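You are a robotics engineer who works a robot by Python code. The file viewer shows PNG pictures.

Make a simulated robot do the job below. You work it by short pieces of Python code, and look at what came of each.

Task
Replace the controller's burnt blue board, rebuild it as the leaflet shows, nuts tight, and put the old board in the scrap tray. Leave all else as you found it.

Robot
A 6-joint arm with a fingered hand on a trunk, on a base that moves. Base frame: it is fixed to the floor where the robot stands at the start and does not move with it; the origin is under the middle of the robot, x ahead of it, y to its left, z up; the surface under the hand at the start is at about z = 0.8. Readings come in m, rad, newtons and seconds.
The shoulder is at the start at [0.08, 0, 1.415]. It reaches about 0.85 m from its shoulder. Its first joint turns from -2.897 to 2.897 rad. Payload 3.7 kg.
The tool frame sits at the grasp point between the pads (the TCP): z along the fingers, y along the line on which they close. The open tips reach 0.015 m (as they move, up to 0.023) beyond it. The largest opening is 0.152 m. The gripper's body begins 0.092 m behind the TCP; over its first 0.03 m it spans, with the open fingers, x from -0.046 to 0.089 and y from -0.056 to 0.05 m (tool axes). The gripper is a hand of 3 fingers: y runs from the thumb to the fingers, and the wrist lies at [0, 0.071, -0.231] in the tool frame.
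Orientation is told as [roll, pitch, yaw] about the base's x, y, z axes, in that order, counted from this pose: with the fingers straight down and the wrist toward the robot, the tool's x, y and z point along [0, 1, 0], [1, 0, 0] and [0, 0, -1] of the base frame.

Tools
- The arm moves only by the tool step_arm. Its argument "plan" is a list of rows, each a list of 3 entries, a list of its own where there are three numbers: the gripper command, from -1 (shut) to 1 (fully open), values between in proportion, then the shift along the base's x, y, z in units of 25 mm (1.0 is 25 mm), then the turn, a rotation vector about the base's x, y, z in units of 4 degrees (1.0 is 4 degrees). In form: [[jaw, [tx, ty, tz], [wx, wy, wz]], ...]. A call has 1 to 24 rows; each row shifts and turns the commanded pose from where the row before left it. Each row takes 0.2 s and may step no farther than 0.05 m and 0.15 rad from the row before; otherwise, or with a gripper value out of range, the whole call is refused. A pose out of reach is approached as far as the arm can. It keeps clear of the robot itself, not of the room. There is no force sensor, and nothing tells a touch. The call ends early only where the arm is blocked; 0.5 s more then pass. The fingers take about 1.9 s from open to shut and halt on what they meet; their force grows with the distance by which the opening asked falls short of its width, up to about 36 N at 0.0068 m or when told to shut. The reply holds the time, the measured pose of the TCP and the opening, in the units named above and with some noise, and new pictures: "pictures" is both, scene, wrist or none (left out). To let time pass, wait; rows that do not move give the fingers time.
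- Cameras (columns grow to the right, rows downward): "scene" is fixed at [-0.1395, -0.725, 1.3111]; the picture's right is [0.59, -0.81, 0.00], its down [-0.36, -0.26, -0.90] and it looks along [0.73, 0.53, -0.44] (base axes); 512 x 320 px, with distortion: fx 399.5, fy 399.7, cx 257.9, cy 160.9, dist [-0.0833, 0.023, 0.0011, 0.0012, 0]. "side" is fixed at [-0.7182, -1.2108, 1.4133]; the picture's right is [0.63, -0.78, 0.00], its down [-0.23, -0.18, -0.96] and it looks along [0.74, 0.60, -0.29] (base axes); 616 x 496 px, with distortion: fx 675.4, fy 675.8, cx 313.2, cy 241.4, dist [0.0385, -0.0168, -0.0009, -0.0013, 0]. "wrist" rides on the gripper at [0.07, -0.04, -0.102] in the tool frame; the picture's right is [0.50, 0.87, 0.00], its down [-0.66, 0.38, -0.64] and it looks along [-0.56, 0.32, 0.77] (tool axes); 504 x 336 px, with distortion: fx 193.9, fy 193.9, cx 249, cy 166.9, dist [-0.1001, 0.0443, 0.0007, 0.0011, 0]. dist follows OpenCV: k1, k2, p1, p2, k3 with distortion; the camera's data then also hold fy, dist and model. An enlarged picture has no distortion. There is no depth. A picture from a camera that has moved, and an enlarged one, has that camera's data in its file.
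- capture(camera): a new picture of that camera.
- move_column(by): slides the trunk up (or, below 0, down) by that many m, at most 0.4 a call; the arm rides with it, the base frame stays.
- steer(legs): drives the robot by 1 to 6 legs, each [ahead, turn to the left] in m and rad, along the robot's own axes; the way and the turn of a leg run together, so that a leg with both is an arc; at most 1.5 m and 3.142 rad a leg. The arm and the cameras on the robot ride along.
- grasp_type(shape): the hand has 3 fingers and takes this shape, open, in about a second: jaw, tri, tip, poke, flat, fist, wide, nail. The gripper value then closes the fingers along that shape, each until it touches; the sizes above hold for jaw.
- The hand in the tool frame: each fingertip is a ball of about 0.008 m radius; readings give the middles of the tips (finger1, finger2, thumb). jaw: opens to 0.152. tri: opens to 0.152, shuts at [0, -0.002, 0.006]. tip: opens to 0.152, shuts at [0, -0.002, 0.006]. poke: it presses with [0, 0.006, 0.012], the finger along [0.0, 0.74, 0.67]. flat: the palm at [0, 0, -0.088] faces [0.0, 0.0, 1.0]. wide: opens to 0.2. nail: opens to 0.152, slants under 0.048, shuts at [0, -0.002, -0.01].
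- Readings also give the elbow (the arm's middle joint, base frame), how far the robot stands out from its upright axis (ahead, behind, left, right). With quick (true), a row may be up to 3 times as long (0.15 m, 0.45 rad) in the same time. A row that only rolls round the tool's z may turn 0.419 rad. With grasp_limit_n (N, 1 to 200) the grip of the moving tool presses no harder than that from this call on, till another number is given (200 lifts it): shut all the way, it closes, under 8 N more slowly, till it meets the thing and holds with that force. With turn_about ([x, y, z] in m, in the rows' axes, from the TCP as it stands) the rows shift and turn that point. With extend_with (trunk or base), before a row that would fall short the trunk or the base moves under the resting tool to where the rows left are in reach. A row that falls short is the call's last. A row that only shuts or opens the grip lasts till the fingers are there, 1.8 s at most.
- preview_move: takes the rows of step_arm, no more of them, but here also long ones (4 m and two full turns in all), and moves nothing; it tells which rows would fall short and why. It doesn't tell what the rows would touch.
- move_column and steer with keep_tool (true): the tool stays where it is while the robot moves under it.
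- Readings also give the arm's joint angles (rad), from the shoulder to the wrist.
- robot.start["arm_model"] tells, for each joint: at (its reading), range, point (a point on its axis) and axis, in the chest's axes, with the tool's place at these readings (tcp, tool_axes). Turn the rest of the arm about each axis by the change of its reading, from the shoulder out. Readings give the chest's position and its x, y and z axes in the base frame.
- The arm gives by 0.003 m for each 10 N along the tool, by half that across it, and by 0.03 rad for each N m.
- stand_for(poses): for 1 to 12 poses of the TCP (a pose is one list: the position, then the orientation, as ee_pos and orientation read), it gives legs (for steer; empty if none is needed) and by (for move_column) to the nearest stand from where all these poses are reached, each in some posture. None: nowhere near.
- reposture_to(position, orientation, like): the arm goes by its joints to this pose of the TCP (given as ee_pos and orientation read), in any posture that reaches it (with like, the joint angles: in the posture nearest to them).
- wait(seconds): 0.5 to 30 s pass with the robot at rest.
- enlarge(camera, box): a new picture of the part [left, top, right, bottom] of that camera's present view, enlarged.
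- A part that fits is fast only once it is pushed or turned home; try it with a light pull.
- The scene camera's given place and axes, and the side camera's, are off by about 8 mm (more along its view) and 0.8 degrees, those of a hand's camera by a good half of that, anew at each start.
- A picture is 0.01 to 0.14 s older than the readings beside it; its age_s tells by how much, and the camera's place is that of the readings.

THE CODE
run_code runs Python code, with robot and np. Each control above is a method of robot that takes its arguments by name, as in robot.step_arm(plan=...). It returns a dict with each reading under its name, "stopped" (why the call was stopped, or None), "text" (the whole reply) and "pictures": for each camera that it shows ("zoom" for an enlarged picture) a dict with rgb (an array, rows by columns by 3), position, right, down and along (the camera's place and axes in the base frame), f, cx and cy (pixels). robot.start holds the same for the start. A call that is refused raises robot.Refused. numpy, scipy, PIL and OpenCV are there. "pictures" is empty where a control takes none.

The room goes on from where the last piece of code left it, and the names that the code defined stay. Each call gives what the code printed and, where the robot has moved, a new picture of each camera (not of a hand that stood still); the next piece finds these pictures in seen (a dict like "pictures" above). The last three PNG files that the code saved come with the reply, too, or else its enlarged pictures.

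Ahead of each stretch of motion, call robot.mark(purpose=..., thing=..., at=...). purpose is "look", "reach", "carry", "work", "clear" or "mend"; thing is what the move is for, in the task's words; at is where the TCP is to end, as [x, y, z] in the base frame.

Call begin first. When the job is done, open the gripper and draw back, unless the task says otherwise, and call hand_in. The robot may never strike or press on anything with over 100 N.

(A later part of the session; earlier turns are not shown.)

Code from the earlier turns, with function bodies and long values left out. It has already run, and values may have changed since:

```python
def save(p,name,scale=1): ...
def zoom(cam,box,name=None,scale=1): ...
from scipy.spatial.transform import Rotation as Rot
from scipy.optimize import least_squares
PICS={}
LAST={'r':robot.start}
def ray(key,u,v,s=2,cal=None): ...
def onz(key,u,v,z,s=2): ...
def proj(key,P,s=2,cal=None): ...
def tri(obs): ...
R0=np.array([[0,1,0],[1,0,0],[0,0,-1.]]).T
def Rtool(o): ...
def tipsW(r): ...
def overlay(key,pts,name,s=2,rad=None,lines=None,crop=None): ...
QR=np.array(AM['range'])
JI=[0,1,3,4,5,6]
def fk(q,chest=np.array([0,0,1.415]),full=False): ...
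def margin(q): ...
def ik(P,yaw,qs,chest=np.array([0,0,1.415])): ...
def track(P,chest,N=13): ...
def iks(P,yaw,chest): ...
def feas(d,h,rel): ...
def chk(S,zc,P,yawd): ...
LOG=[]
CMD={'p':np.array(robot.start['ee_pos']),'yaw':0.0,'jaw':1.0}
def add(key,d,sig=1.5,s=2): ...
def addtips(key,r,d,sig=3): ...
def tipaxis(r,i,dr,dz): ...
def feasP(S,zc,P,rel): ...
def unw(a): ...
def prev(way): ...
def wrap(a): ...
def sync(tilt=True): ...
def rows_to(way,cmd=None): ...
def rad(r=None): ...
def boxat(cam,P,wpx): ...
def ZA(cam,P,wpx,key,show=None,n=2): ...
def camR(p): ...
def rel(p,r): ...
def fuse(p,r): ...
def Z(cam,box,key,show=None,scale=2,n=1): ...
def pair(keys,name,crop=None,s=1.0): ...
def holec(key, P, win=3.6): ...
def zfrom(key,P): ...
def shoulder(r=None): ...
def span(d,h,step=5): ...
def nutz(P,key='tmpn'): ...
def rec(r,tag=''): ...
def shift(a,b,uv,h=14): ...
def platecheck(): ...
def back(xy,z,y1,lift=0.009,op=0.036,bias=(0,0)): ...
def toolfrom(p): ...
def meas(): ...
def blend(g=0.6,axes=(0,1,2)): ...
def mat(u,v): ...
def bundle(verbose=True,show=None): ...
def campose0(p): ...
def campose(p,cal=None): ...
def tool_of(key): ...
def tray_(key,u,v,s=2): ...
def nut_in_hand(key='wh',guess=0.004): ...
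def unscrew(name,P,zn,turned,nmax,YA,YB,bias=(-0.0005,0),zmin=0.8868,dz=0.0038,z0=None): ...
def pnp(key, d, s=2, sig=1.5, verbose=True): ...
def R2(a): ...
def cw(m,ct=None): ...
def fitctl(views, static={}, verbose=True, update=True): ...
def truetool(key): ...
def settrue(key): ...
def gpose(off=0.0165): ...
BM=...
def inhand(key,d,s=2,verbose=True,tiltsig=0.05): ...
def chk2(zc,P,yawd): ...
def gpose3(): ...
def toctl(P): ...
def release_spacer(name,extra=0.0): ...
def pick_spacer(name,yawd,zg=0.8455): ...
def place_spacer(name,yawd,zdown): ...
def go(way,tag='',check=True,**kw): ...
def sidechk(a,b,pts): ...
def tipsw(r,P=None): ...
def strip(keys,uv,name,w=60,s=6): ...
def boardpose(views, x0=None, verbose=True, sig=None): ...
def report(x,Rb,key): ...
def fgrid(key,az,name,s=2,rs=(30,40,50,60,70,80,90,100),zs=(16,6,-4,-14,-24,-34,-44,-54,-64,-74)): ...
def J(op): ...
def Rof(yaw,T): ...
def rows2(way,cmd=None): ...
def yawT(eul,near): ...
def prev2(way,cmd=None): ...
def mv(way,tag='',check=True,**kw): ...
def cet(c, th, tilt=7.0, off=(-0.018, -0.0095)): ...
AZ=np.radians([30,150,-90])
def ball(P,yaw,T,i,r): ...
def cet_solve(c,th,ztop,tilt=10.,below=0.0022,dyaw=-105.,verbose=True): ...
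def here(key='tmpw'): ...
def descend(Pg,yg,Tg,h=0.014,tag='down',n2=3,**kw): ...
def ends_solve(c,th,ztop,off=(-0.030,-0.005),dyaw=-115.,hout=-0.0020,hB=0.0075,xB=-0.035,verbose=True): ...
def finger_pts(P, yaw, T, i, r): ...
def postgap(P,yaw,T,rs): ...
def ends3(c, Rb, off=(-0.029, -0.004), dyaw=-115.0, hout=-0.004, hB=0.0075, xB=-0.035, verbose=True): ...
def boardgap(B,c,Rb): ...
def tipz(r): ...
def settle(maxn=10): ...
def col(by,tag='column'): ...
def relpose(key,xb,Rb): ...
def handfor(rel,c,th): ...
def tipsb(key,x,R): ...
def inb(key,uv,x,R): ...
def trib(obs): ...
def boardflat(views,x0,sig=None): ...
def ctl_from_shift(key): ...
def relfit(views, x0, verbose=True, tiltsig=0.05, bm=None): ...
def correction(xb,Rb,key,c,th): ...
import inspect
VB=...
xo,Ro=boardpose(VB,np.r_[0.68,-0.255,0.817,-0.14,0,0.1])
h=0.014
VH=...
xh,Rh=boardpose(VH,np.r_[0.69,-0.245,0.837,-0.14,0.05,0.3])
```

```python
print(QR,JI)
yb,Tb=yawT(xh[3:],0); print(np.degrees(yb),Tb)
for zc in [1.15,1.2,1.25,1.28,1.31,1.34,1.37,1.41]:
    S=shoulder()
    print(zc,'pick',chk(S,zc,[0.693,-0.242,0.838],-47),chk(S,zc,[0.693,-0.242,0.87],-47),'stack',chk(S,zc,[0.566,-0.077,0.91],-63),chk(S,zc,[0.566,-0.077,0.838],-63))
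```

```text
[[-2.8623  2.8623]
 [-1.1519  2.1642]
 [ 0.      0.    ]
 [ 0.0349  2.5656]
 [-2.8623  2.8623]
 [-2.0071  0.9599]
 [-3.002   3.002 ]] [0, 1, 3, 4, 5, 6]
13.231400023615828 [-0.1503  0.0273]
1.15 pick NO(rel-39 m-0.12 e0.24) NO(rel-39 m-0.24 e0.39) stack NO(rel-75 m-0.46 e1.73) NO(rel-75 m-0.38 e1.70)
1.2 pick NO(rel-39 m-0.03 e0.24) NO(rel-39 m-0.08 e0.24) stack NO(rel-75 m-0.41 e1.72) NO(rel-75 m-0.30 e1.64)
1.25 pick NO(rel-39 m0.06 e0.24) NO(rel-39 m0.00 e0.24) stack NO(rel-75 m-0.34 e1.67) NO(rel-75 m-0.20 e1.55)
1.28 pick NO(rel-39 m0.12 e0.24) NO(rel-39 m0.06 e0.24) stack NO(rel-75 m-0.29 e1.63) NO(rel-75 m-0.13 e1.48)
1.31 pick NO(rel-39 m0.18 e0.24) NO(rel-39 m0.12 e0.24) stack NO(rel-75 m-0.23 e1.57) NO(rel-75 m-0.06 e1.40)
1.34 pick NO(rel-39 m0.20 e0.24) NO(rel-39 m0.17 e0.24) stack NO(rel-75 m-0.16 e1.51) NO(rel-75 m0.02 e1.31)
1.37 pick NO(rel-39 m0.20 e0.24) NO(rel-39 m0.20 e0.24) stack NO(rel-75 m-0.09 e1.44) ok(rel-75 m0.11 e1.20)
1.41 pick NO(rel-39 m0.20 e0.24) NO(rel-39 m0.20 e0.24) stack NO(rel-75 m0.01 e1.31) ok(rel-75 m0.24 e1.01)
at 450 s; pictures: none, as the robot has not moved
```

```python
def ikT(P,yaw,T,S,zc):
    chest=np.array([S[0]-0.08,S[1],zc]); P=np.array(P)
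    az=np.arctan2(P[1]-S[1],P[0]-S[0]); rel=yaw-az
    seed=np.array([-az,0.45,0,1.2,-0.6*np.sin(rel),-1.65-0.5*np.cos(rel),-rel])
    Rd=Rof(yaw,T).as_matrix()@R0
    def f(x):
        q=np.zeros(7);q[JI]=x;p,R=fk(q,chest)
        return np.r_[p-P,0.3*Rot.from_matrix(R@Rd.T).as_rotvec()]
    lo=np.full(6,-20.);hi=np.full(6,20.);lo[2]=0.03
    s=least_squares(f,seed[JI],bounds=(lo,hi),xtol=1e-7,ftol=1e-7); q=np.zeros(7);q[JI]=s.x
    return q,np.linalg.norm(s.fun)
def chkT(zc,P,yawd,T=(0,0),S=None):
    S=shoulder() if S is None else S; q,e=ikT(P,np.radians(yawd),T,S,zc)
    return '%s(m%.2f el%.2f err%.1f)'%('ok' if e<5e-4 and margin(q)>0.03 else 'NO',margin(q),q[3],e*1e3)
for zc in [1.2,1.25,1.28,1.31,1.34,1.37,1.41]:
    print(zc,[chkT(zc,[0.693,-0.242,0.838],y,Tb+dT) for y,dT in [(-47,[0,0]),(-47,[0,-0.05]),(-47,[0,-0.1]),(-62,[0,0]),(-77,[0,0])]])
Z('side',[0,0,616,496],'si_all',show='a.png')
```

```text
1.2 ['NO(m-0.01 el0.24 err7.5)', 'NO(m-0.07 el0.41 err0.0)', 'NO(m-0.17 el0.67 err0.0)', 'NO(m-0.01 el0.46 err0.0)', 'NO(m-0.01 el0.75 err0.0)']
1.25 ['NO(m0.08 el0.24 err17.1)', 'NO(m0.11 el0.24 err7.9)', 'ok(m0.06 el0.38 err0.0)', 'NO(m0.19 el0.24 err6.8)', 'ok(m0.17 el0.54 err0.0)']
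1.28 ['NO(m0.14 el0.24 err24.2)', 'NO(m0.17 el0.24 err15.1)', 'NO(m0.20 el0.24 err6.0)', 'NO(m0.20 el0.24 err14.1)', 'NO(m0.20 el0.24 err2.0)']
1.31 ['NO(m0.20 el0.24 err32.5)', 'NO(m0.20 el0.24 err23.4)', 'NO(m0.20 el0.24 err14.4)', 'NO(m0.20 el0.24 err22.4)', 'NO(m0.20 el0.24 err10.5)']
1.34 ['NO(m0.20 el0.24 err41.7)', 'NO(m0.20 el0.24 err32.8)', 'NO(m0.20 el0.24 err23.9)', 'NO(m0.20 el0.24 err31.8)', 'NO(m0.20 el0.24 err20.1)']
1.37 ['NO(m0.20 el0.24 err52.0)', 'NO(m0.20 el0.24 err43.2)', 'NO(m0.20 el0.24 err34.4)', 'NO(m0.20 el0.24 err42.3)', 'NO(m0.20 el0.24 err30.8)']
1.41 ['NO(m0.20 el0.24 err67.3)', 'NO(m0.20 el0.24 err58.7)', 'NO(m0.20 el0.24 err50.2)', 'NO(m0.20 el0.24 err57.8)', 'NO(m0.20 el0.24 err46.7)']
at 450 s; pictures: a.png
```

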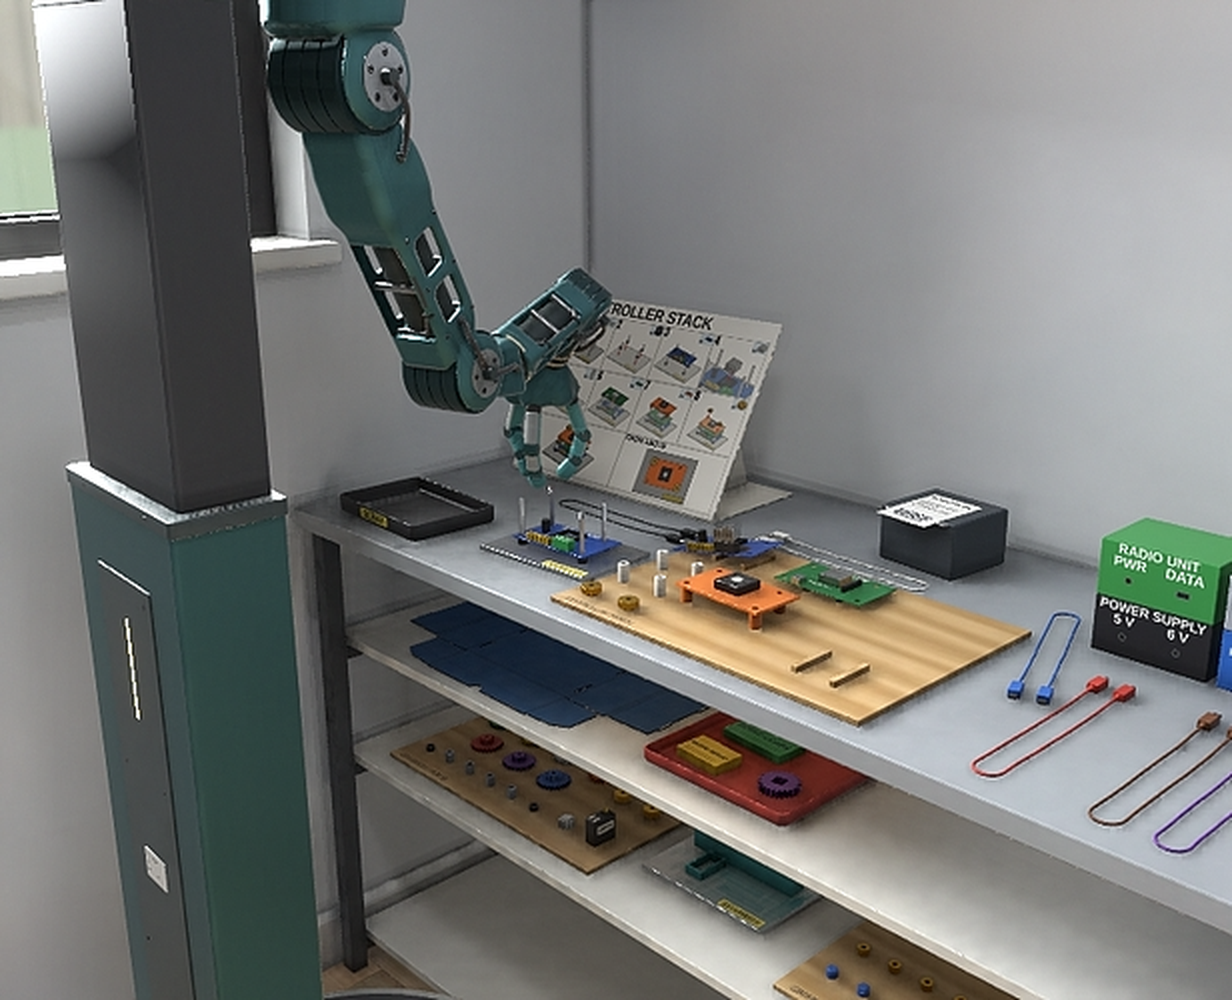

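```python
P,y,T=here(); print(P,y,T)
ZA('scene',P+[0,0,0.02],110,'sc_f',show=None); ZA('side',P+[0,0,0.02],120,'si_f',show=None)
def fpt(i,r,h,lat=0): 
    return P+Rof(y,T).as_matrix()@R0@np.array([r*np.cos(AZ[i])-lat*np.sin(AZ[i]),r*np.sin(AZ[i])+lat*np.cos(AZ[i]),-h])
L=[]
for i in range(3):
    for r in [0.026,0.04,0.05,0.06]: L.append([fpt(i,r,-0.016),fpt(i,r,0.06)])
    for h in [-0.006,0.02,0.04,0.06]: L.append([fpt(i,0.026,h),fpt(i,0.06,h)])
overlay('sc_f',[],'a.png',lines=L); overlay('si_f',[],'b.png',lines=L); save(PICS['sc_f'],'c.png',2)
a=onz('si_all',297,507,0.8); b=onz('si_all',1232,935,0.8); d=(b-a)[:2]; d/=np.linalg.norm(d); n=np.array([-d[1],d[0]])
print(a,b,np.degrees(np.arctan2(n[1],n[0])),'base centre to table edge',(a[:2]-np.array([0.0743,-0.1545]))@n)
print(robot.start['stands out'])
```

```text
[ 0.5664 -0.0343  0.9076] -1.615756640480107 [-0.0008 -0.0033]
[0.4707 0.372  0.8   ] [ 0.2383 -1.0115  0.8   ] -9.537996642453106 base centre to table edge 0.30369861127078807
[0.526, 0.268, 0.304, 0.536]
at 450 s; pictures: a.png, b.png, c.png
```

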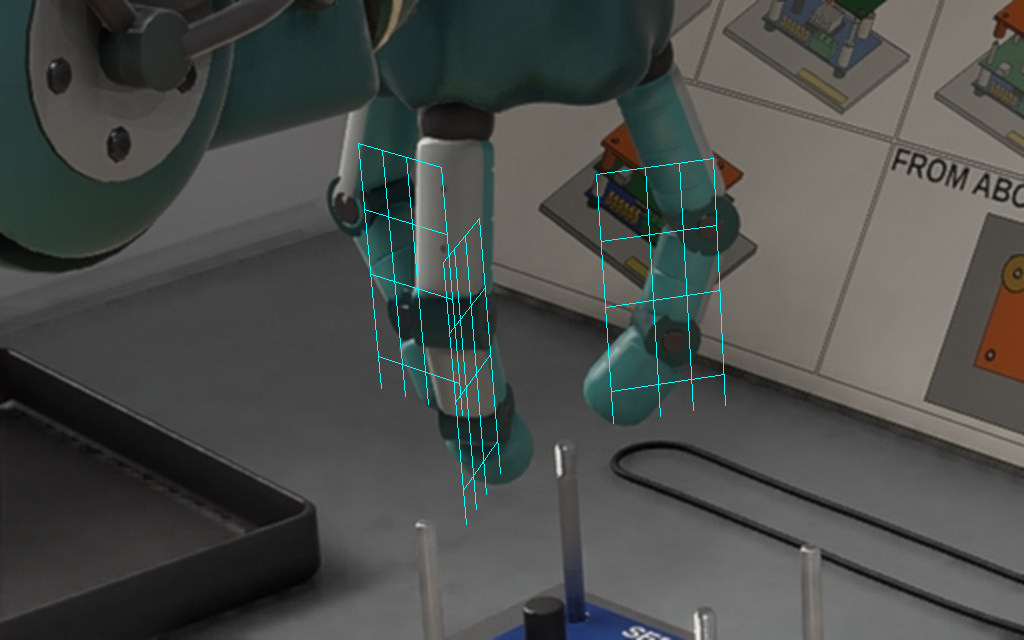

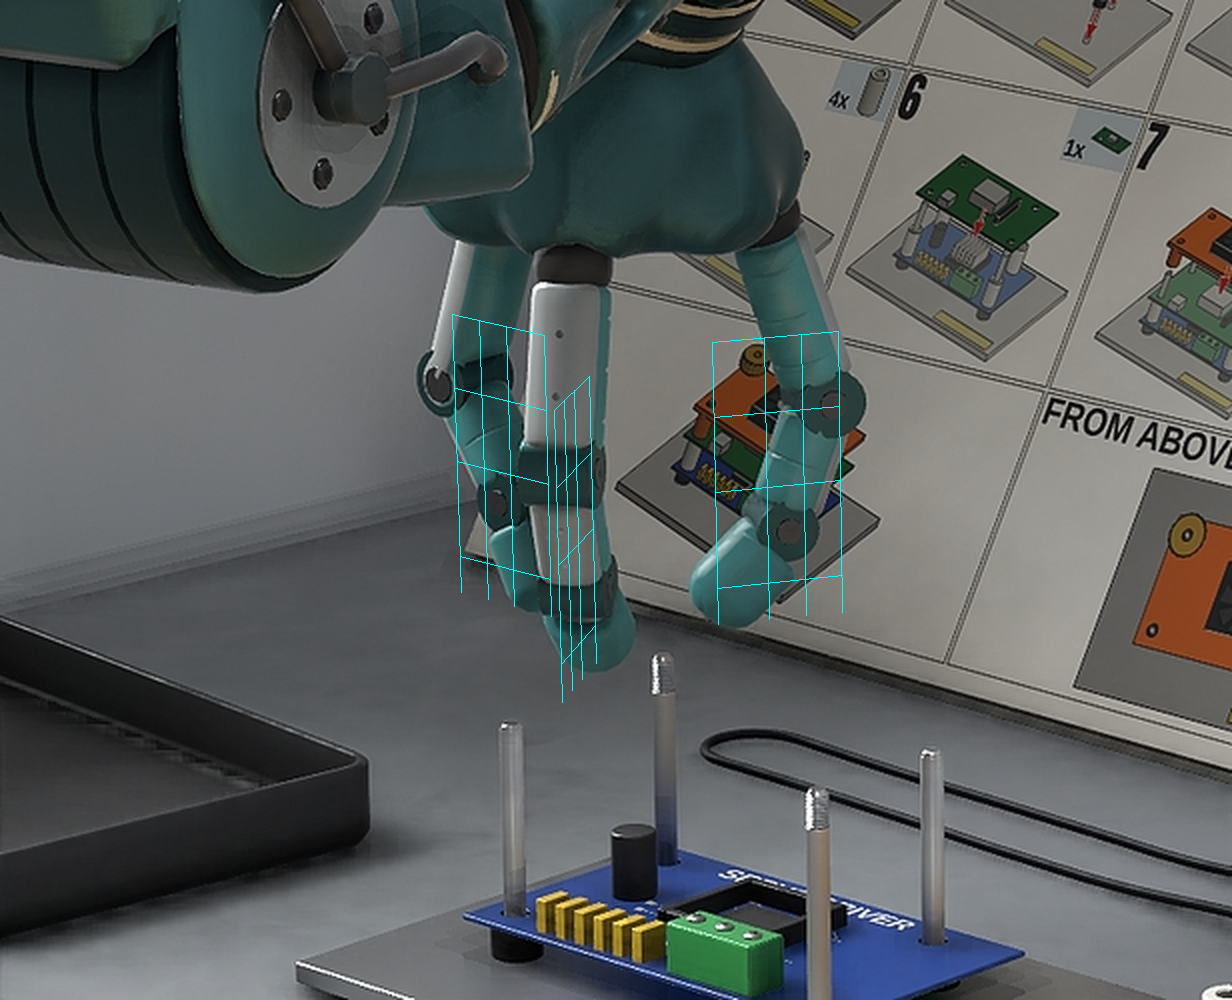

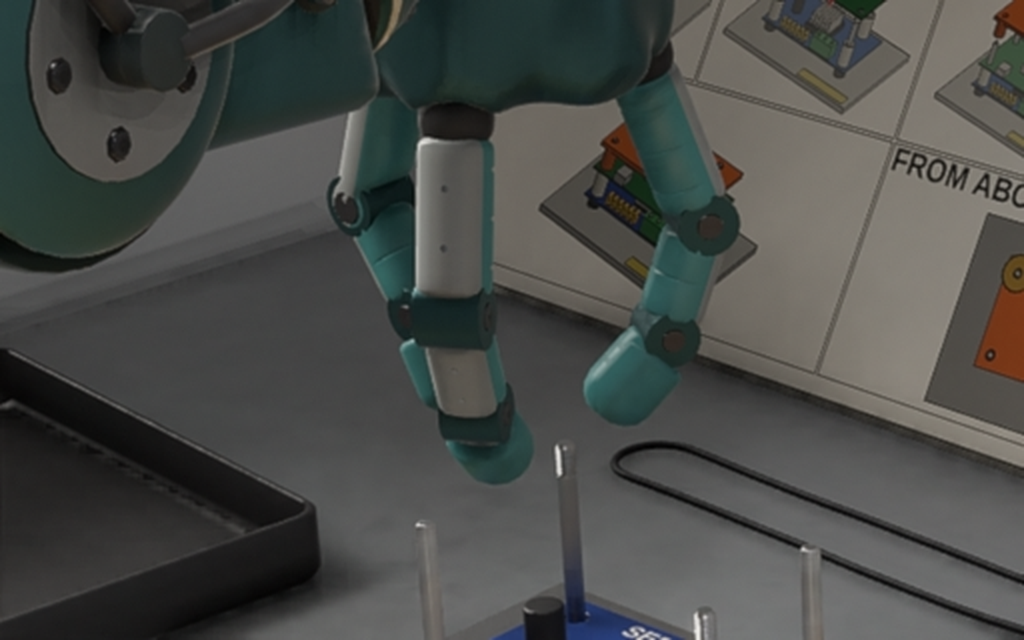

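```python
for tag,r in LOG[-60:]:
    if 'fingertips' in r: print('%-22s'%tag[:22],r['clock'],r['ee_pos'],round(r['orientation'][2],2),r['opening'],rad(r)[0],r['shape'])
ZA('scene',cw((0.004,0,0.825)),50,'sc_fr',show='a.png')
ZA('side',cw((0.004,0,0.825)),60,'si_fr',show='b.png')
Z('wrist',[225,85,345,165],'w_fr',show='c.png',n=2)
```

```text
above blue             352.4 [0.5617, -0.0987, 0.87] -2.67 0.1081 [63.4 63.6 62.8] jaw
down                   353.8 [0.5597, -0.0964, 0.8252] -2.68 0.1081 [63.4 63.6 62.8] jaw
close                  355.0 [0.5589, -0.0974, 0.8253] -2.68 0.0869 [51.1 49.2 53.1] jaw
lift                   356.1 [0.5601, -0.0969, 0.8416] -2.68 0.0826 [49.7 49.2 50.5] jaw
down                   358.2 [0.5611, -0.0961, 0.8238] -2.68 0.1035 [61.2 60.9 61.1] jaw
close                  359.5 [0.5607, -0.0968, 0.824] -2.68 0.0866 [50.8 50.4 53.8] jaw
lift                   360.4 [0.5606, -0.0991, 0.8256] -2.68 0.0866 [50.8 50.4 53.8] jaw
squeeze                361.2 [0.5599, -0.0994, 0.8267] -2.68 0.0845 [49.6 49.7 52.2] jaw
lift                   362.3 [0.5586, -0.0986, 0.8329] -2.68 0.0736 [42.7 44.8 44.6] jaw
open                   363.4 [0.5602, -0.0976, 0.8309] -2.68 0.1056 [61.  61.6 59.9] jaw
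down                   364.2 [0.5605, -0.0981, 0.8238] -2.68 0.1059 [61.  61.6 59.9] jaw
close                  365.5 [0.5601, -0.0999, 0.823] -2.68 0.0832 [48.1 49.7 51.3] jaw
lift                   366.4 [0.5614, -0.1007, 0.8271] -2.68 0.0752 [42.6 42.9 47.9] jaw
down                   367.1 [0.5608, -0.1021, 0.8231] -2.68 0.0788 [46.4 46.2 48.9] jaw
let down               369.3 [0.5598, -0.0986, 0.8246] -2.68 0.1103 [64.7 64.  62.7] jaw
up                     370.4 [0.5602, -0.099, 0.8787] -2.68 0.1508 [84.4 84.3 83.9] jaw
wide                   371.3 [0.5602, -0.0991, 0.8783] -2.68 0.1959 [108.3 108.1 107.2] wide
turn                   373.2 [0.543, -0.0859, 0.8761] -1.89 0.1719 [94.4 94.2 94.4] wide
down                   374.2 [0.5454, -0.0859, 0.8406] -1.89 0.1719 [94.4 94.2 94.4] wide
down                   375.2 [0.5429, -0.0843, 0.8293] -1.89 0.1719 [94.4 94.2 94.4] wide
close                  376.3 [0.5446, -0.0848, 0.8289] -1.88 0.1427 [87.8 65.3 90.1] wide
read                   378.3 [0.545, -0.0829, 0.8283] -1.88 0.1067 [84.5 27.5 78.5] wide
lift                   379.2 [0.5463, -0.0808, 0.8341] -1.87 0.107 [84.5 27.5 77.5] wide
set back               382.7 [0.5462, -0.0839, 0.8305] -1.88 0.1733 [94.3 94.2 94.4] wide
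swing                  384.8 [0.564, -0.0491, 0.8351] -1.64 0.1236 [65.2 64.4 73.5] wide
down                   386.1 [0.5631, -0.0498, 0.8239] -1.64 0.1061 [62.  62.7 61.1] wide
close                  388.2 [0.5632, -0.0502, 0.8241] -1.64 0.0809 [50.5 49.4 48.1] wide
let down               390.9 [0.5619, -0.0499, 0.8273] -1.64 0.1121 [64.6 63.4 63.4] wide
swing                  393.5 [0.5306, -0.0802, 0.8417] -2.06 0.1712 [94.1 94.  94.1] wide
down                   394.4 [0.5314, -0.0796, 0.8333] -2.06 0.1712 [94.1 94.  94.1] wide
close                  398.1 [0.5314, -0.0796, 0.8335] -2.06 0.1345 [85.8 54.4 85.3] wide
open                   402.6 [0.5308, -0.08, 0.8363] -2.06 0.1696 [92.9 92.6 93.8] wide
lean                   403.7 [0.5312, -0.0785, 0.8329] -2.06 0.1697 [92.9 92.6 92.8] wide
down                   404.4 [0.5323, -0.0795, 0.8319] -2.06 0.1697 [92.9 92.6 92.8] wide
close                  406.3 [0.5336, -0.0807, 0.8306] -2.06 0.1417 [82.  69.3 87. ] wide
lift                   413.0 [0.532, -0.0762, 0.8361] -2.06 0.0903 [79.2  6.9 75.1] wide
column                 413.9 [0.5313, -0.0768, 0.8562] -2.06 0.0897 [79.4  6.9 75.1] wide
column                 415.2 [0.5325, -0.0762, 0.9081] -2.06 0.0897 [79.4  5.3 75.1] wide
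carry                  417.9 [0.6381, -0.2724, 0.8473] -2.15 0.0764 [66.   2.4 59.8] wide
up                     419.6 [0.62, -0.3004, 0.8896] -2.23 0.1511 [84.9 84.4 84. ] wide
jaw                    420.5 [0.6205, -0.3002, 0.8895] -2.23 0.1513 [84.9 84.4 84. ] jaw
reach                  423.6 [0.4364, -0.5705, 0.8388] -2.75 0.1076 [62.6 62.3 62.7] jaw
down                   424.6 [0.44, -0.5713, 0.825] -2.75 0.1071 [61.1 62.3 62.7] jaw
close                  425.8 [0.4395, -0.5713, 0.8248] -2.75 0.0838 [48.4 50.5 50.7] jaw
lift                   426.9 [0.4392, -0.5722, 0.833] -2.75 0.0814 [46.3 49.  50.7] jaw
set back               428.8 [0.4408, -0.5718, 0.824] -2.75 0.1006 [59.2 60.3 57.6] jaw
column                 430.0 [0.4407, -0.5714, 0.8722] -2.75 0.1012 [59.2 58.6 57.6] jaw
over cap               432.7 [0.4534, -0.505, 0.8553] -1.75 0.0222 [19.1 19.3 19. ] jaw
down                   434.1 [0.4523, -0.5043, 0.833] -1.75 0.0231 [19.1 19.9 19. ] jaw
close                  435.8 [0.4525, -0.5044, 0.8329] -1.75 0.0093 [13.1 13.  11.1] jaw
column                 436.5 [0.4518, -0.5029, 0.843] -1.75 0.0094 [13.1 13.  11.1] jaw
column                 437.6 [0.453, -0.5029, 0.879] -1.75 0.0094 [13.1 13.  11.1] jaw
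carry                  441.4 [0.5703, -0.035, 0.9102] -1.62 0.0094 [13.1 13.  11.1] jaw
align                  442.6 [0.5659, -0.0328, 0.8993] -1.61 0.0103 [13.1 11.2 11.1] jaw
align                  443.4 [0.5681, -0.0339, 0.8955] -1.62 0.0103 [13.1 11.2 11.1] jaw
thread                 444.8 [0.5665, -0.0335, 0.885] -1.62 0.0101 [13.1 11.2 11.1] jaw
lower                  445.4 [0.5662, -0.0352, 0.8786] -1.62 0.0101 [13.1 11.2 11.1] jaw
column                 446.3 [0.5671, -0.0347, 0.8578] -1.62 0.0101 [13.1 11.2 11.1] jaw
column                 447.3 [0.5676, -0.0355, 0.8357] -1.62 0.0096 [13.1 11.8 11.1] jaw
let go                 449.7 [0.5674, -0.0342, 0.9076] -1.62 0.0354 [26.4 26.8 25.6] jaw
at 450 s; pictures: a.png, b.png, c.png
```

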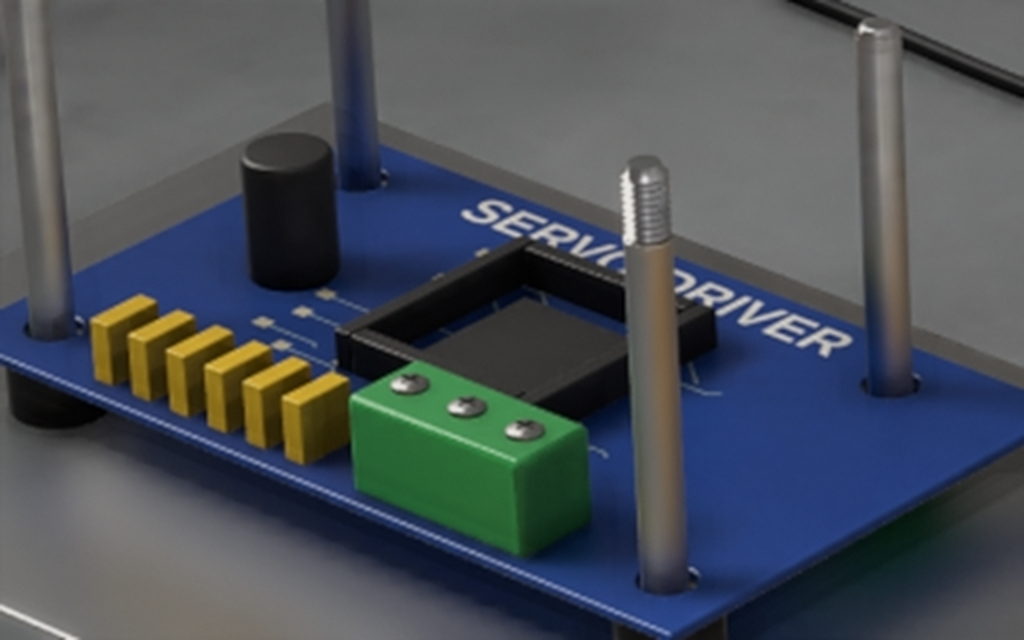

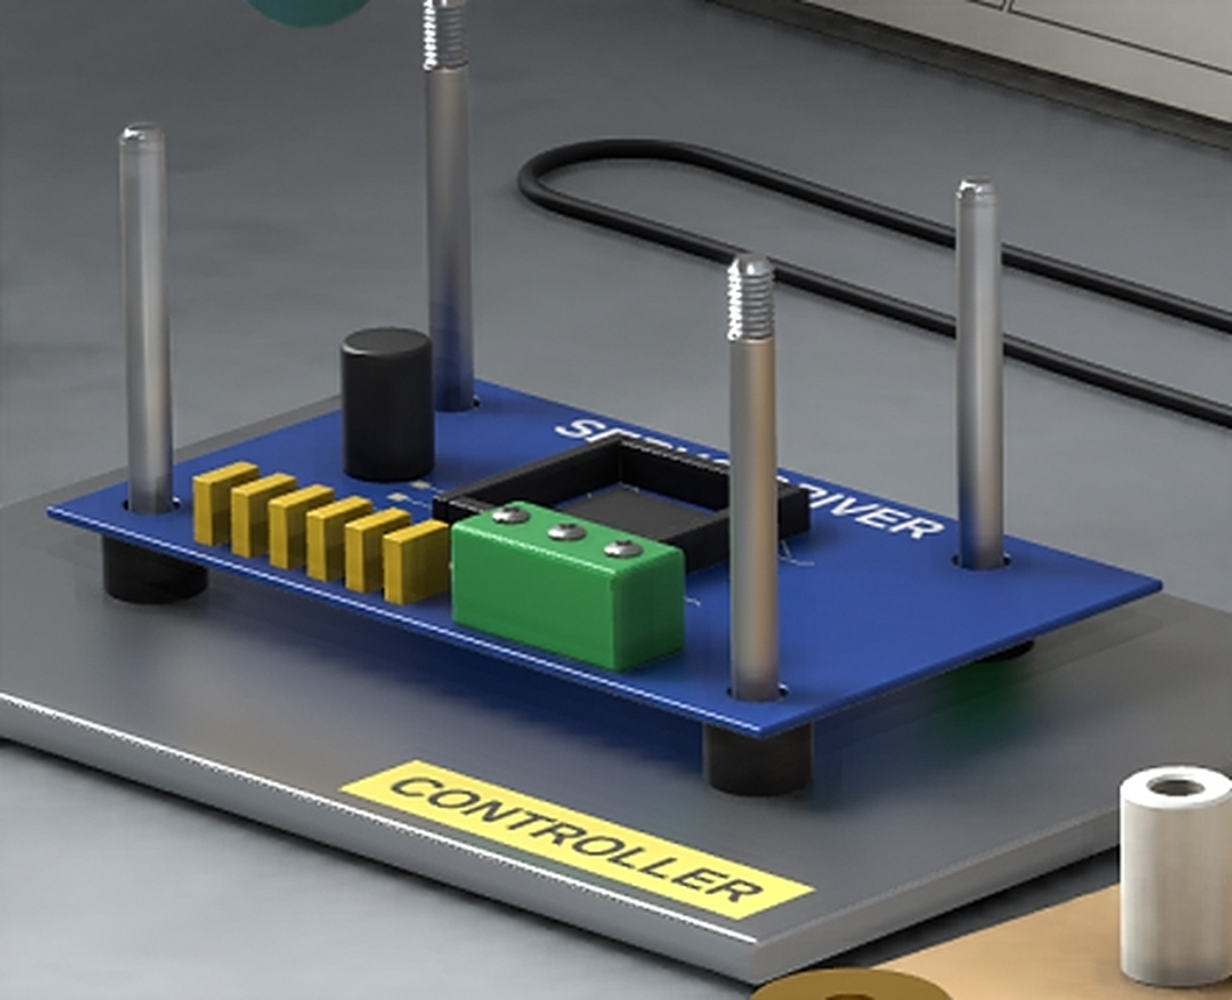

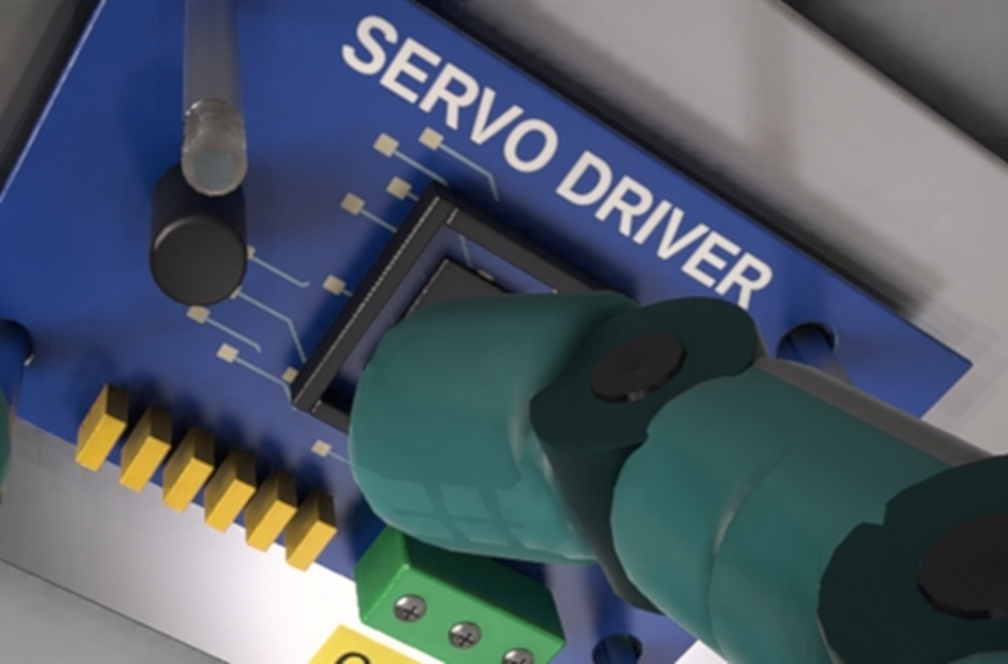

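```python
print('leaflet corner',onz('sc_h1',388,185,0.8))
def contact(H,az,R=10.7):
    d=np.array([np.cos(az),np.sin(az)])
    for s in np.arange(45,5,-0.02):
        c=np.array(H)+s*d; q=np.clip(c,-14,14)
        if np.linalg.norm(c-q)<=R: n=c-q; return round(s-2.7,1),np.round(q,1),round(np.degrees(np.arctan2(n[1],n[0]))),np.round(c,1)
for psi,H in [(-154,(3.2,6.5)),(-154,(2.5,6.5)),(-154,(2,6)),(-154,(0,3))]:
    print(psi,H,[contact(H,np.radians(psi+a)) for a in (60,-60,180)])
Tb=np.array([-0.153,0.019]); yb=np.radians(13.2); Rblk=Rof(yb,Tb).as_matrix(); PSI=np.radians(-154)
Pg=xh[:3]+Rblk@np.array([0.0025,0.0065,0.003]); yg=yb+PSI; Ph=Pg+Rblk@[0,0,0.035]; print(Pg,Ph,np.degrees(yg))
for zc in [1.33,1.37,1.408]:
    print(zc,chkT(zc,Pg,np.degrees(yg),Tb),chkT(zc,Ph,np.degrees(yg),Tb),'| stack',chkT(zc,[0.568,-0.071,0.92],-157.3),chkT(zc,[0.568,-0.071,0.842],-157.3),chkT(zc,[0.568,-0.071,0.842],-155))
```

```text
leaflet corner [ 0.7858 -0.1551  0.8   ]
-154 (3.2, 6.5) [(np.float64(28.6), array([  1., -14.]), -90, array([  1. , -24.7])), (np.float64(25.9), array([-14.,  14.]), 127, array([-20.5,  22.5])), (np.float64(20.8), array([14., 14.]), 15, array([24.3, 16.8]))]
-154 (2.5, 6.5) [(np.float64(28.6), array([  0.3, -14. ]), -90, array([  0.3, -24.7])), (np.float64(25.4), array([-14.,  14.]), 130, array([-20.8,  22.2])), (np.float64(21.5), array([14., 14.]), 17, array([24.2, 17.1]))]
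-154 (2, 6) [(np.float64(28.1), array([ -0.1, -14. ]), -90, array([ -0.1, -24.7])), (np.float64(25.5), array([-14.,  14.]), 134, array([-21.4,  21.8])), (np.float64(22.1), array([14., 14.]), 16, array([24.3, 16.9]))]
-154 (0, 3) [(np.float64(25.1), array([ -1.9, -14. ]), -90, array([ -1.9, -24.7])), (np.float64(25.7), array([-14.,  14.]), 153, array([-23.5,  18.9])), (np.float64(24.7), array([14., 14.]), 5, array([24.6, 15. ]))]
[ 0.6943 -0.235   0.8385] [ 0.6949 -0.2297  0.8731] -140.8
1.33 ok(m0.78 el1.03 err0.0) ok(m0.67 el1.15 err0.0) | stack NO(m0.02 el1.95 err0.0) ok(m0.05 el1.77 err0.0) ok(m0.10 el1.76 err0.0)
1.37 ok(m0.81 el0.84 err0.0) ok(m0.78 el1.01 err0.0) | stack ok(m0.04 el1.87 err0.0) ok(m0.08 el1.64 err0.0) ok(m0.13 el1.64 err0.0)
1.408 ok(m0.51 el0.54 err0.0) ok(m0.79 el0.82 err0.0) | stack ok(m0.05 el1.77 err0.0) ok(m0.10 el1.51 err0.0) ok(m0.16 el1.50 err0.0)
at 450 s; pictures: none, as the robot has not moved
```

```python
PSI=np.radians(-153); HH=np.array([0.0025,0.0065,0.003])
Pg=xh[:3]+Rblk@HH; yg=yb+PSI; Ph=Pg+Rblk@[0,0,0.03]
robot.mark(purpose='reach',thing='heat sink',at=Pg.tolist())
y0=CMD['yaw']
r=mv([dict(p=[0.575,-0.048,0.909],yaw=y0+0.08*(yg-y0),T=0.05*Tb,jaw=J(0.05),n=1),dict(p=[0.66,-0.178,0.905],yaw=y0+0.75*(yg-y0),T=0.7*Tb,n=5),dict(p=[0.688,-0.221,0.885],yaw=y0+0.95*(yg-y0),T=0.95*Tb,n=2),dict(p=Ph,yaw=yg,T=Tb,n=2)],'over heat sink')
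P,y,T=here(); print(P,np.degrees(y),T)
ZA('wrist',xh[:3],150,'w_h3',show='c.png')
ZA('scene',xh[:3]+[0,0,0.008],60,'sc_h3',show='a.png')
ZA('side',xh[:3]+[0,0,0.008],70,'si_h3',show='b.png')
for k in ['w_h3','sc_h3','si_h3']: print(k,[proj(k,xh[:3]+Rh@np.array(n)).round(0).tolist() for n in [(-h,h,0),(-h,-h,0),(h,-h,0),(h,h,0)]])
```

```text
over heat sink t=452.1 [0.6945, -0.2309, 0.8685] [0.104, -0.118, -2.446] open 0.0488    vs CMD mm [-0.3 -0.5  0.3] yaw 0.000 T [-0.002  0.004] rad [33.2 32.7 32.6] [6.  5.9 5.3]
[ 0.6939 -0.23    0.8683] -139.7619003470466 [-0.1553  0.0228]
w_h3 [[385.0, 776.0], [1098.0, 457.0], [720.0, -510.0], [-196.0, 217.0]]
sc_h3 [[10.0, 493.0], [771.0, 530.0], [978.0, 247.0], [277.0, 225.0]]
si_h3 [[99.0, 646.0], [853.0, 649.0], [1129.0, 463.0], [409.0, 466.0]]
at 452 s; pictures: scene, wrist, side, c.png, a.png, b.png
```

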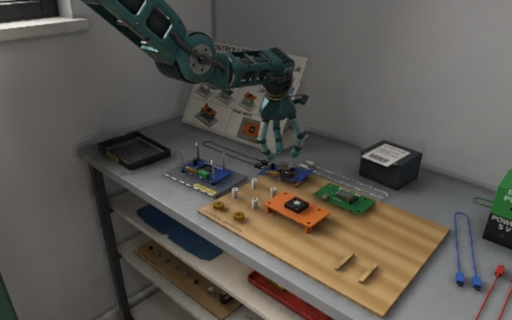

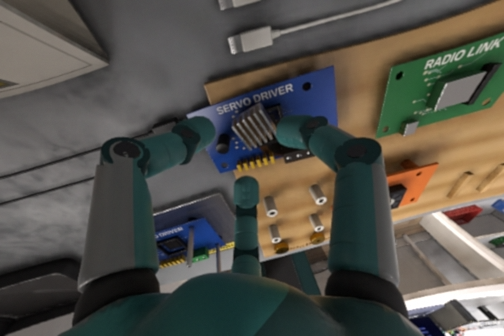

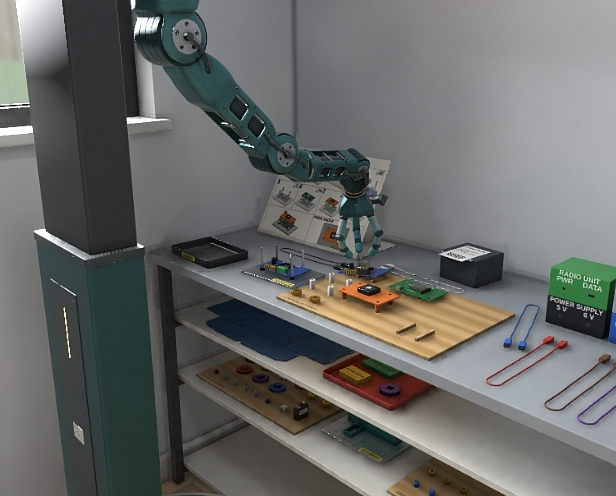

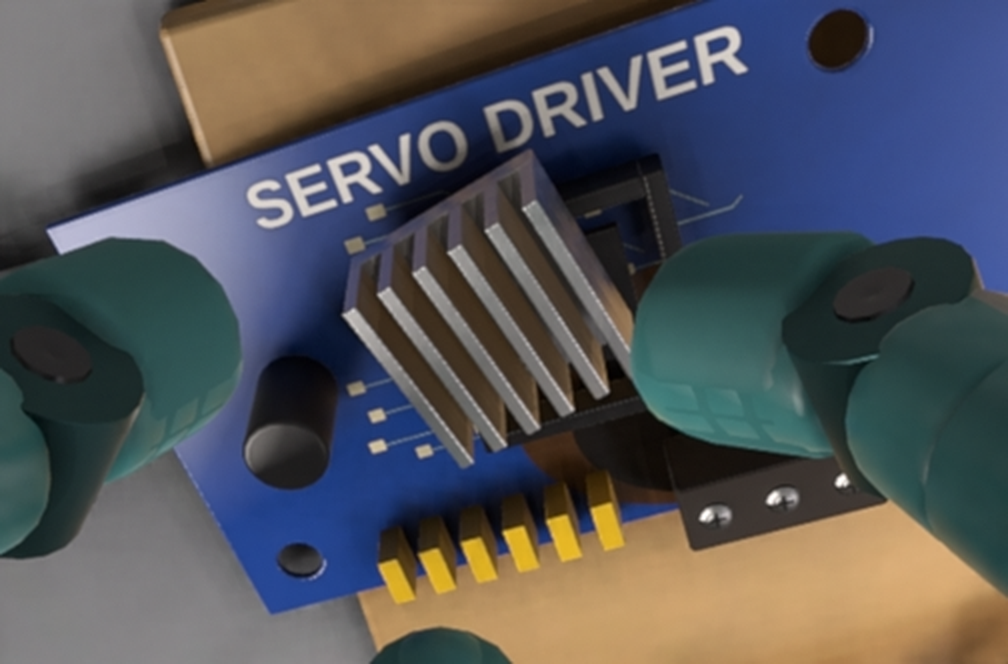

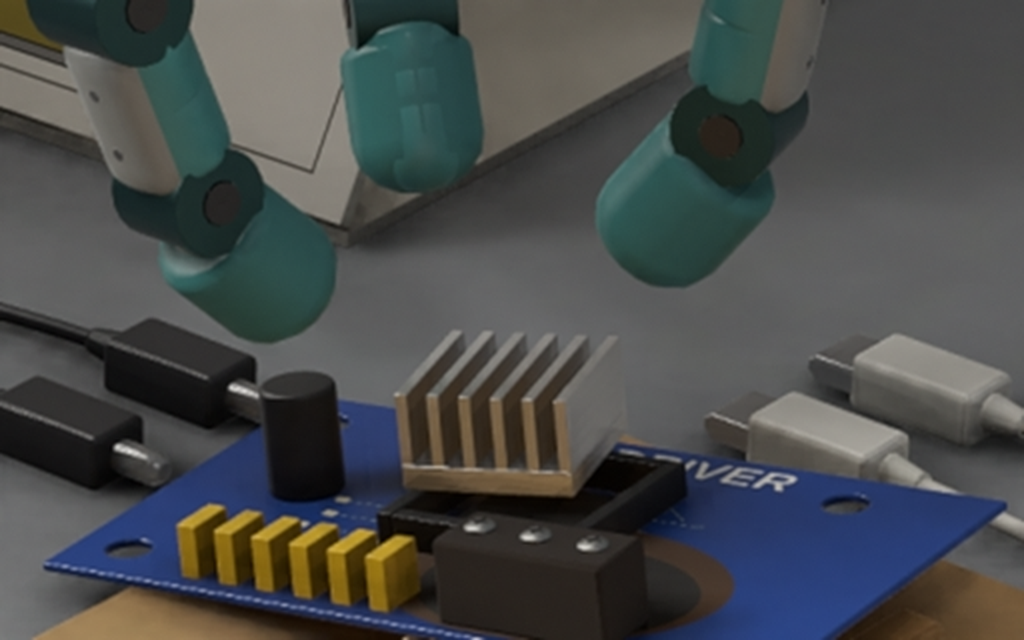

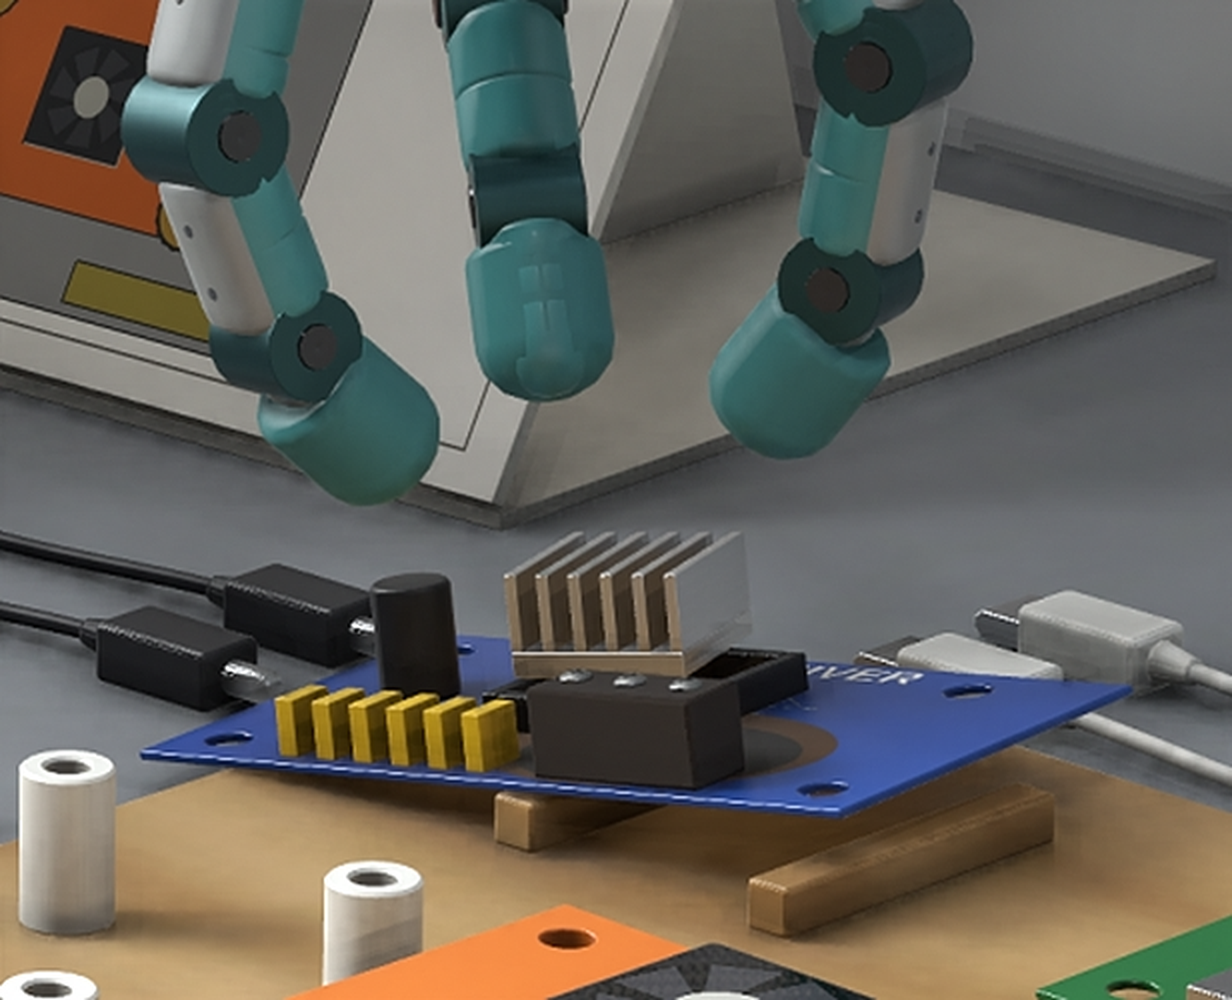

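```python
HS=0.014; HT=0.016
HM=dict(tNL=(-HS,HS,0),tNR=(-HS,-HS,0),tFR=(HS,-HS,0),tFL=(HS,HS,0),bNL=(-HS,HS,-HT),bNR=(-HS,-HS,-HT),bFR=(HS,-HS,-HT),bFL=(HS,HS,-HT))
def hm(d): return {HM[k]:v for k,v in d.items()}
VH={'w_h3':hm(dict(tFL=(343,315),tFR=(533,201),tNL=(463,469),bFL=(350,259),bFR=(531,150))),
'sc_h3':hm(dict(tNL=(395,394),tNR=(566,400),tFR=(620,337),tFL=(453,331),bNL=(404,488),bNR=(574,497))),
'si_h3':hm(dict(tNL=(503,574),tNR=(677,575),tFR=(742,532),tFL=(577,533),bNL=(514,673),bNR=(685,677)))}
xh2,Rh2=boardpose(VH,xh)
for k in VH: print(k,[np.round(proj(k,xh2[:3]+Rh2@np.array(n))-np.array(uv),1).tolist() for n,uv in VH[k].items()])
xh3,Rh3=boardpose({'w_h3':VH['w_h3']},xh)
print(yawT(xh2[3:],0)); print('TCP in block',((P-xh2[:3])@Rh2*1e3).round(1),((P-xh3[:3])@Rh3*1e3).round(1))
```

```text
centre [ 0.6936 -0.2423  0.8368] rpy deg [-8.09  3.79 12.75] rms 1.1 sd [0.08 0.07 0.07 0.23 0.29 0.18]
w_h3 [[1.0, -0.7], [2.3, -2.8], [1.1, -0.8], [2.3, -0.7], [-1.7, -2.2]]
sc_h3 [[-0.5, -0.6], [0.2, 0.5], [0.6, 0.1], [-0.8, -0.3], [-0.7, 1.1], [0.2, 0.2]]
si_h3 [[-0.7, -1.4], [-2.2, -2.3], [1.0, -1.1], [-4.6, -1.9], [-2.1, 2.9], [-0.8, -0.2]]
centre [ 0.6935 -0.242   0.8369] rpy deg [-8.74  3.77 12.6 ] rms 0.6 sd [0.39 0.11 0.79 0.63 0.61 0.34]
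(np.float64(0.22712750030422946), array([-0.1524,  0.0329]))
TCP in block [ 0.9  7.4 33. ] [ 0.9  6.7 32.8]
at 452 s; pictures: none, as the robot has not moved
```

```python
xh,Rh=xh2,Rh2; yb=np.radians(13.0); Tb=np.array([-0.153,0.026]); Rblk=Rof(yb,Tb).as_matrix()
Pg=xh[:3]+Rblk@HH; yg=yb+PSI
e0=P-CMD['p']
mv([dict(p=Pg+Rblk@[0,0,0.012]-e0,yaw=yg,T=Tb-(T-CMD['T']),n=2)],'down')
P,y,T=here(); e=P-CMD['p']; print('err',(e*1e3).round(1),'TCP in block',((P-xh[:3])@Rblk*1e3).round(1))
mv([dict(p=Pg-e,n=2)],'down')
P,y,T=here(); print('TCP in block',((P-xh[:3])@Rblk*1e3).round(1),np.degrees(y-yb),T)
ZA('wrist',xh[:3],180,'w_h4',show='c.png')
ZA('scene',xh[:3]+[0,0,0.0],60,'sc_h4',show='a.png')
ZA('side',xh[:3]+[0,0,0.0],70,'si_h4',show='b.png')
print([proj('w_h4',xh[:3]+Rh@np.array(HM[n])).round(0).tolist() for n in ['tNL','tNR','tFR','tFL']])
```

```text
down t=453.0 [0.6968, -0.2326, 0.8491] [0.107, -0.115, -2.445] open 0.0488    vs CMD mm [ 0.9  1.  -1.3] yaw 0.005 T [-0.005 -0.003] rad [33.2 32.7 32.6] [6.  5.9 5.3]
err [ 0.5  1.2 -0.7] TCP in block [ 4.2  7.1 14.3]
down t=453.7 [0.6948, -0.2359, 0.8387] [0.107, -0.115, -2.443] open 0.0488    vs CMD mm [ 0.7  0.4 -0.7] yaw 0.007 T [-0.005 -0.003] rad [33.2 32.7 32.6] [6.  5.9 5.3]
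TCP in block [2.5 5.8 2.5] -152.63524034369635 [-0.1547  0.0192]
[[468.0, 441.0], [642.0, 357.0], [538.0, 202.0], [352.0, 306.0]]
at 454 s; pictures: scene, wrist, side, c.png, a.png, b.png
```

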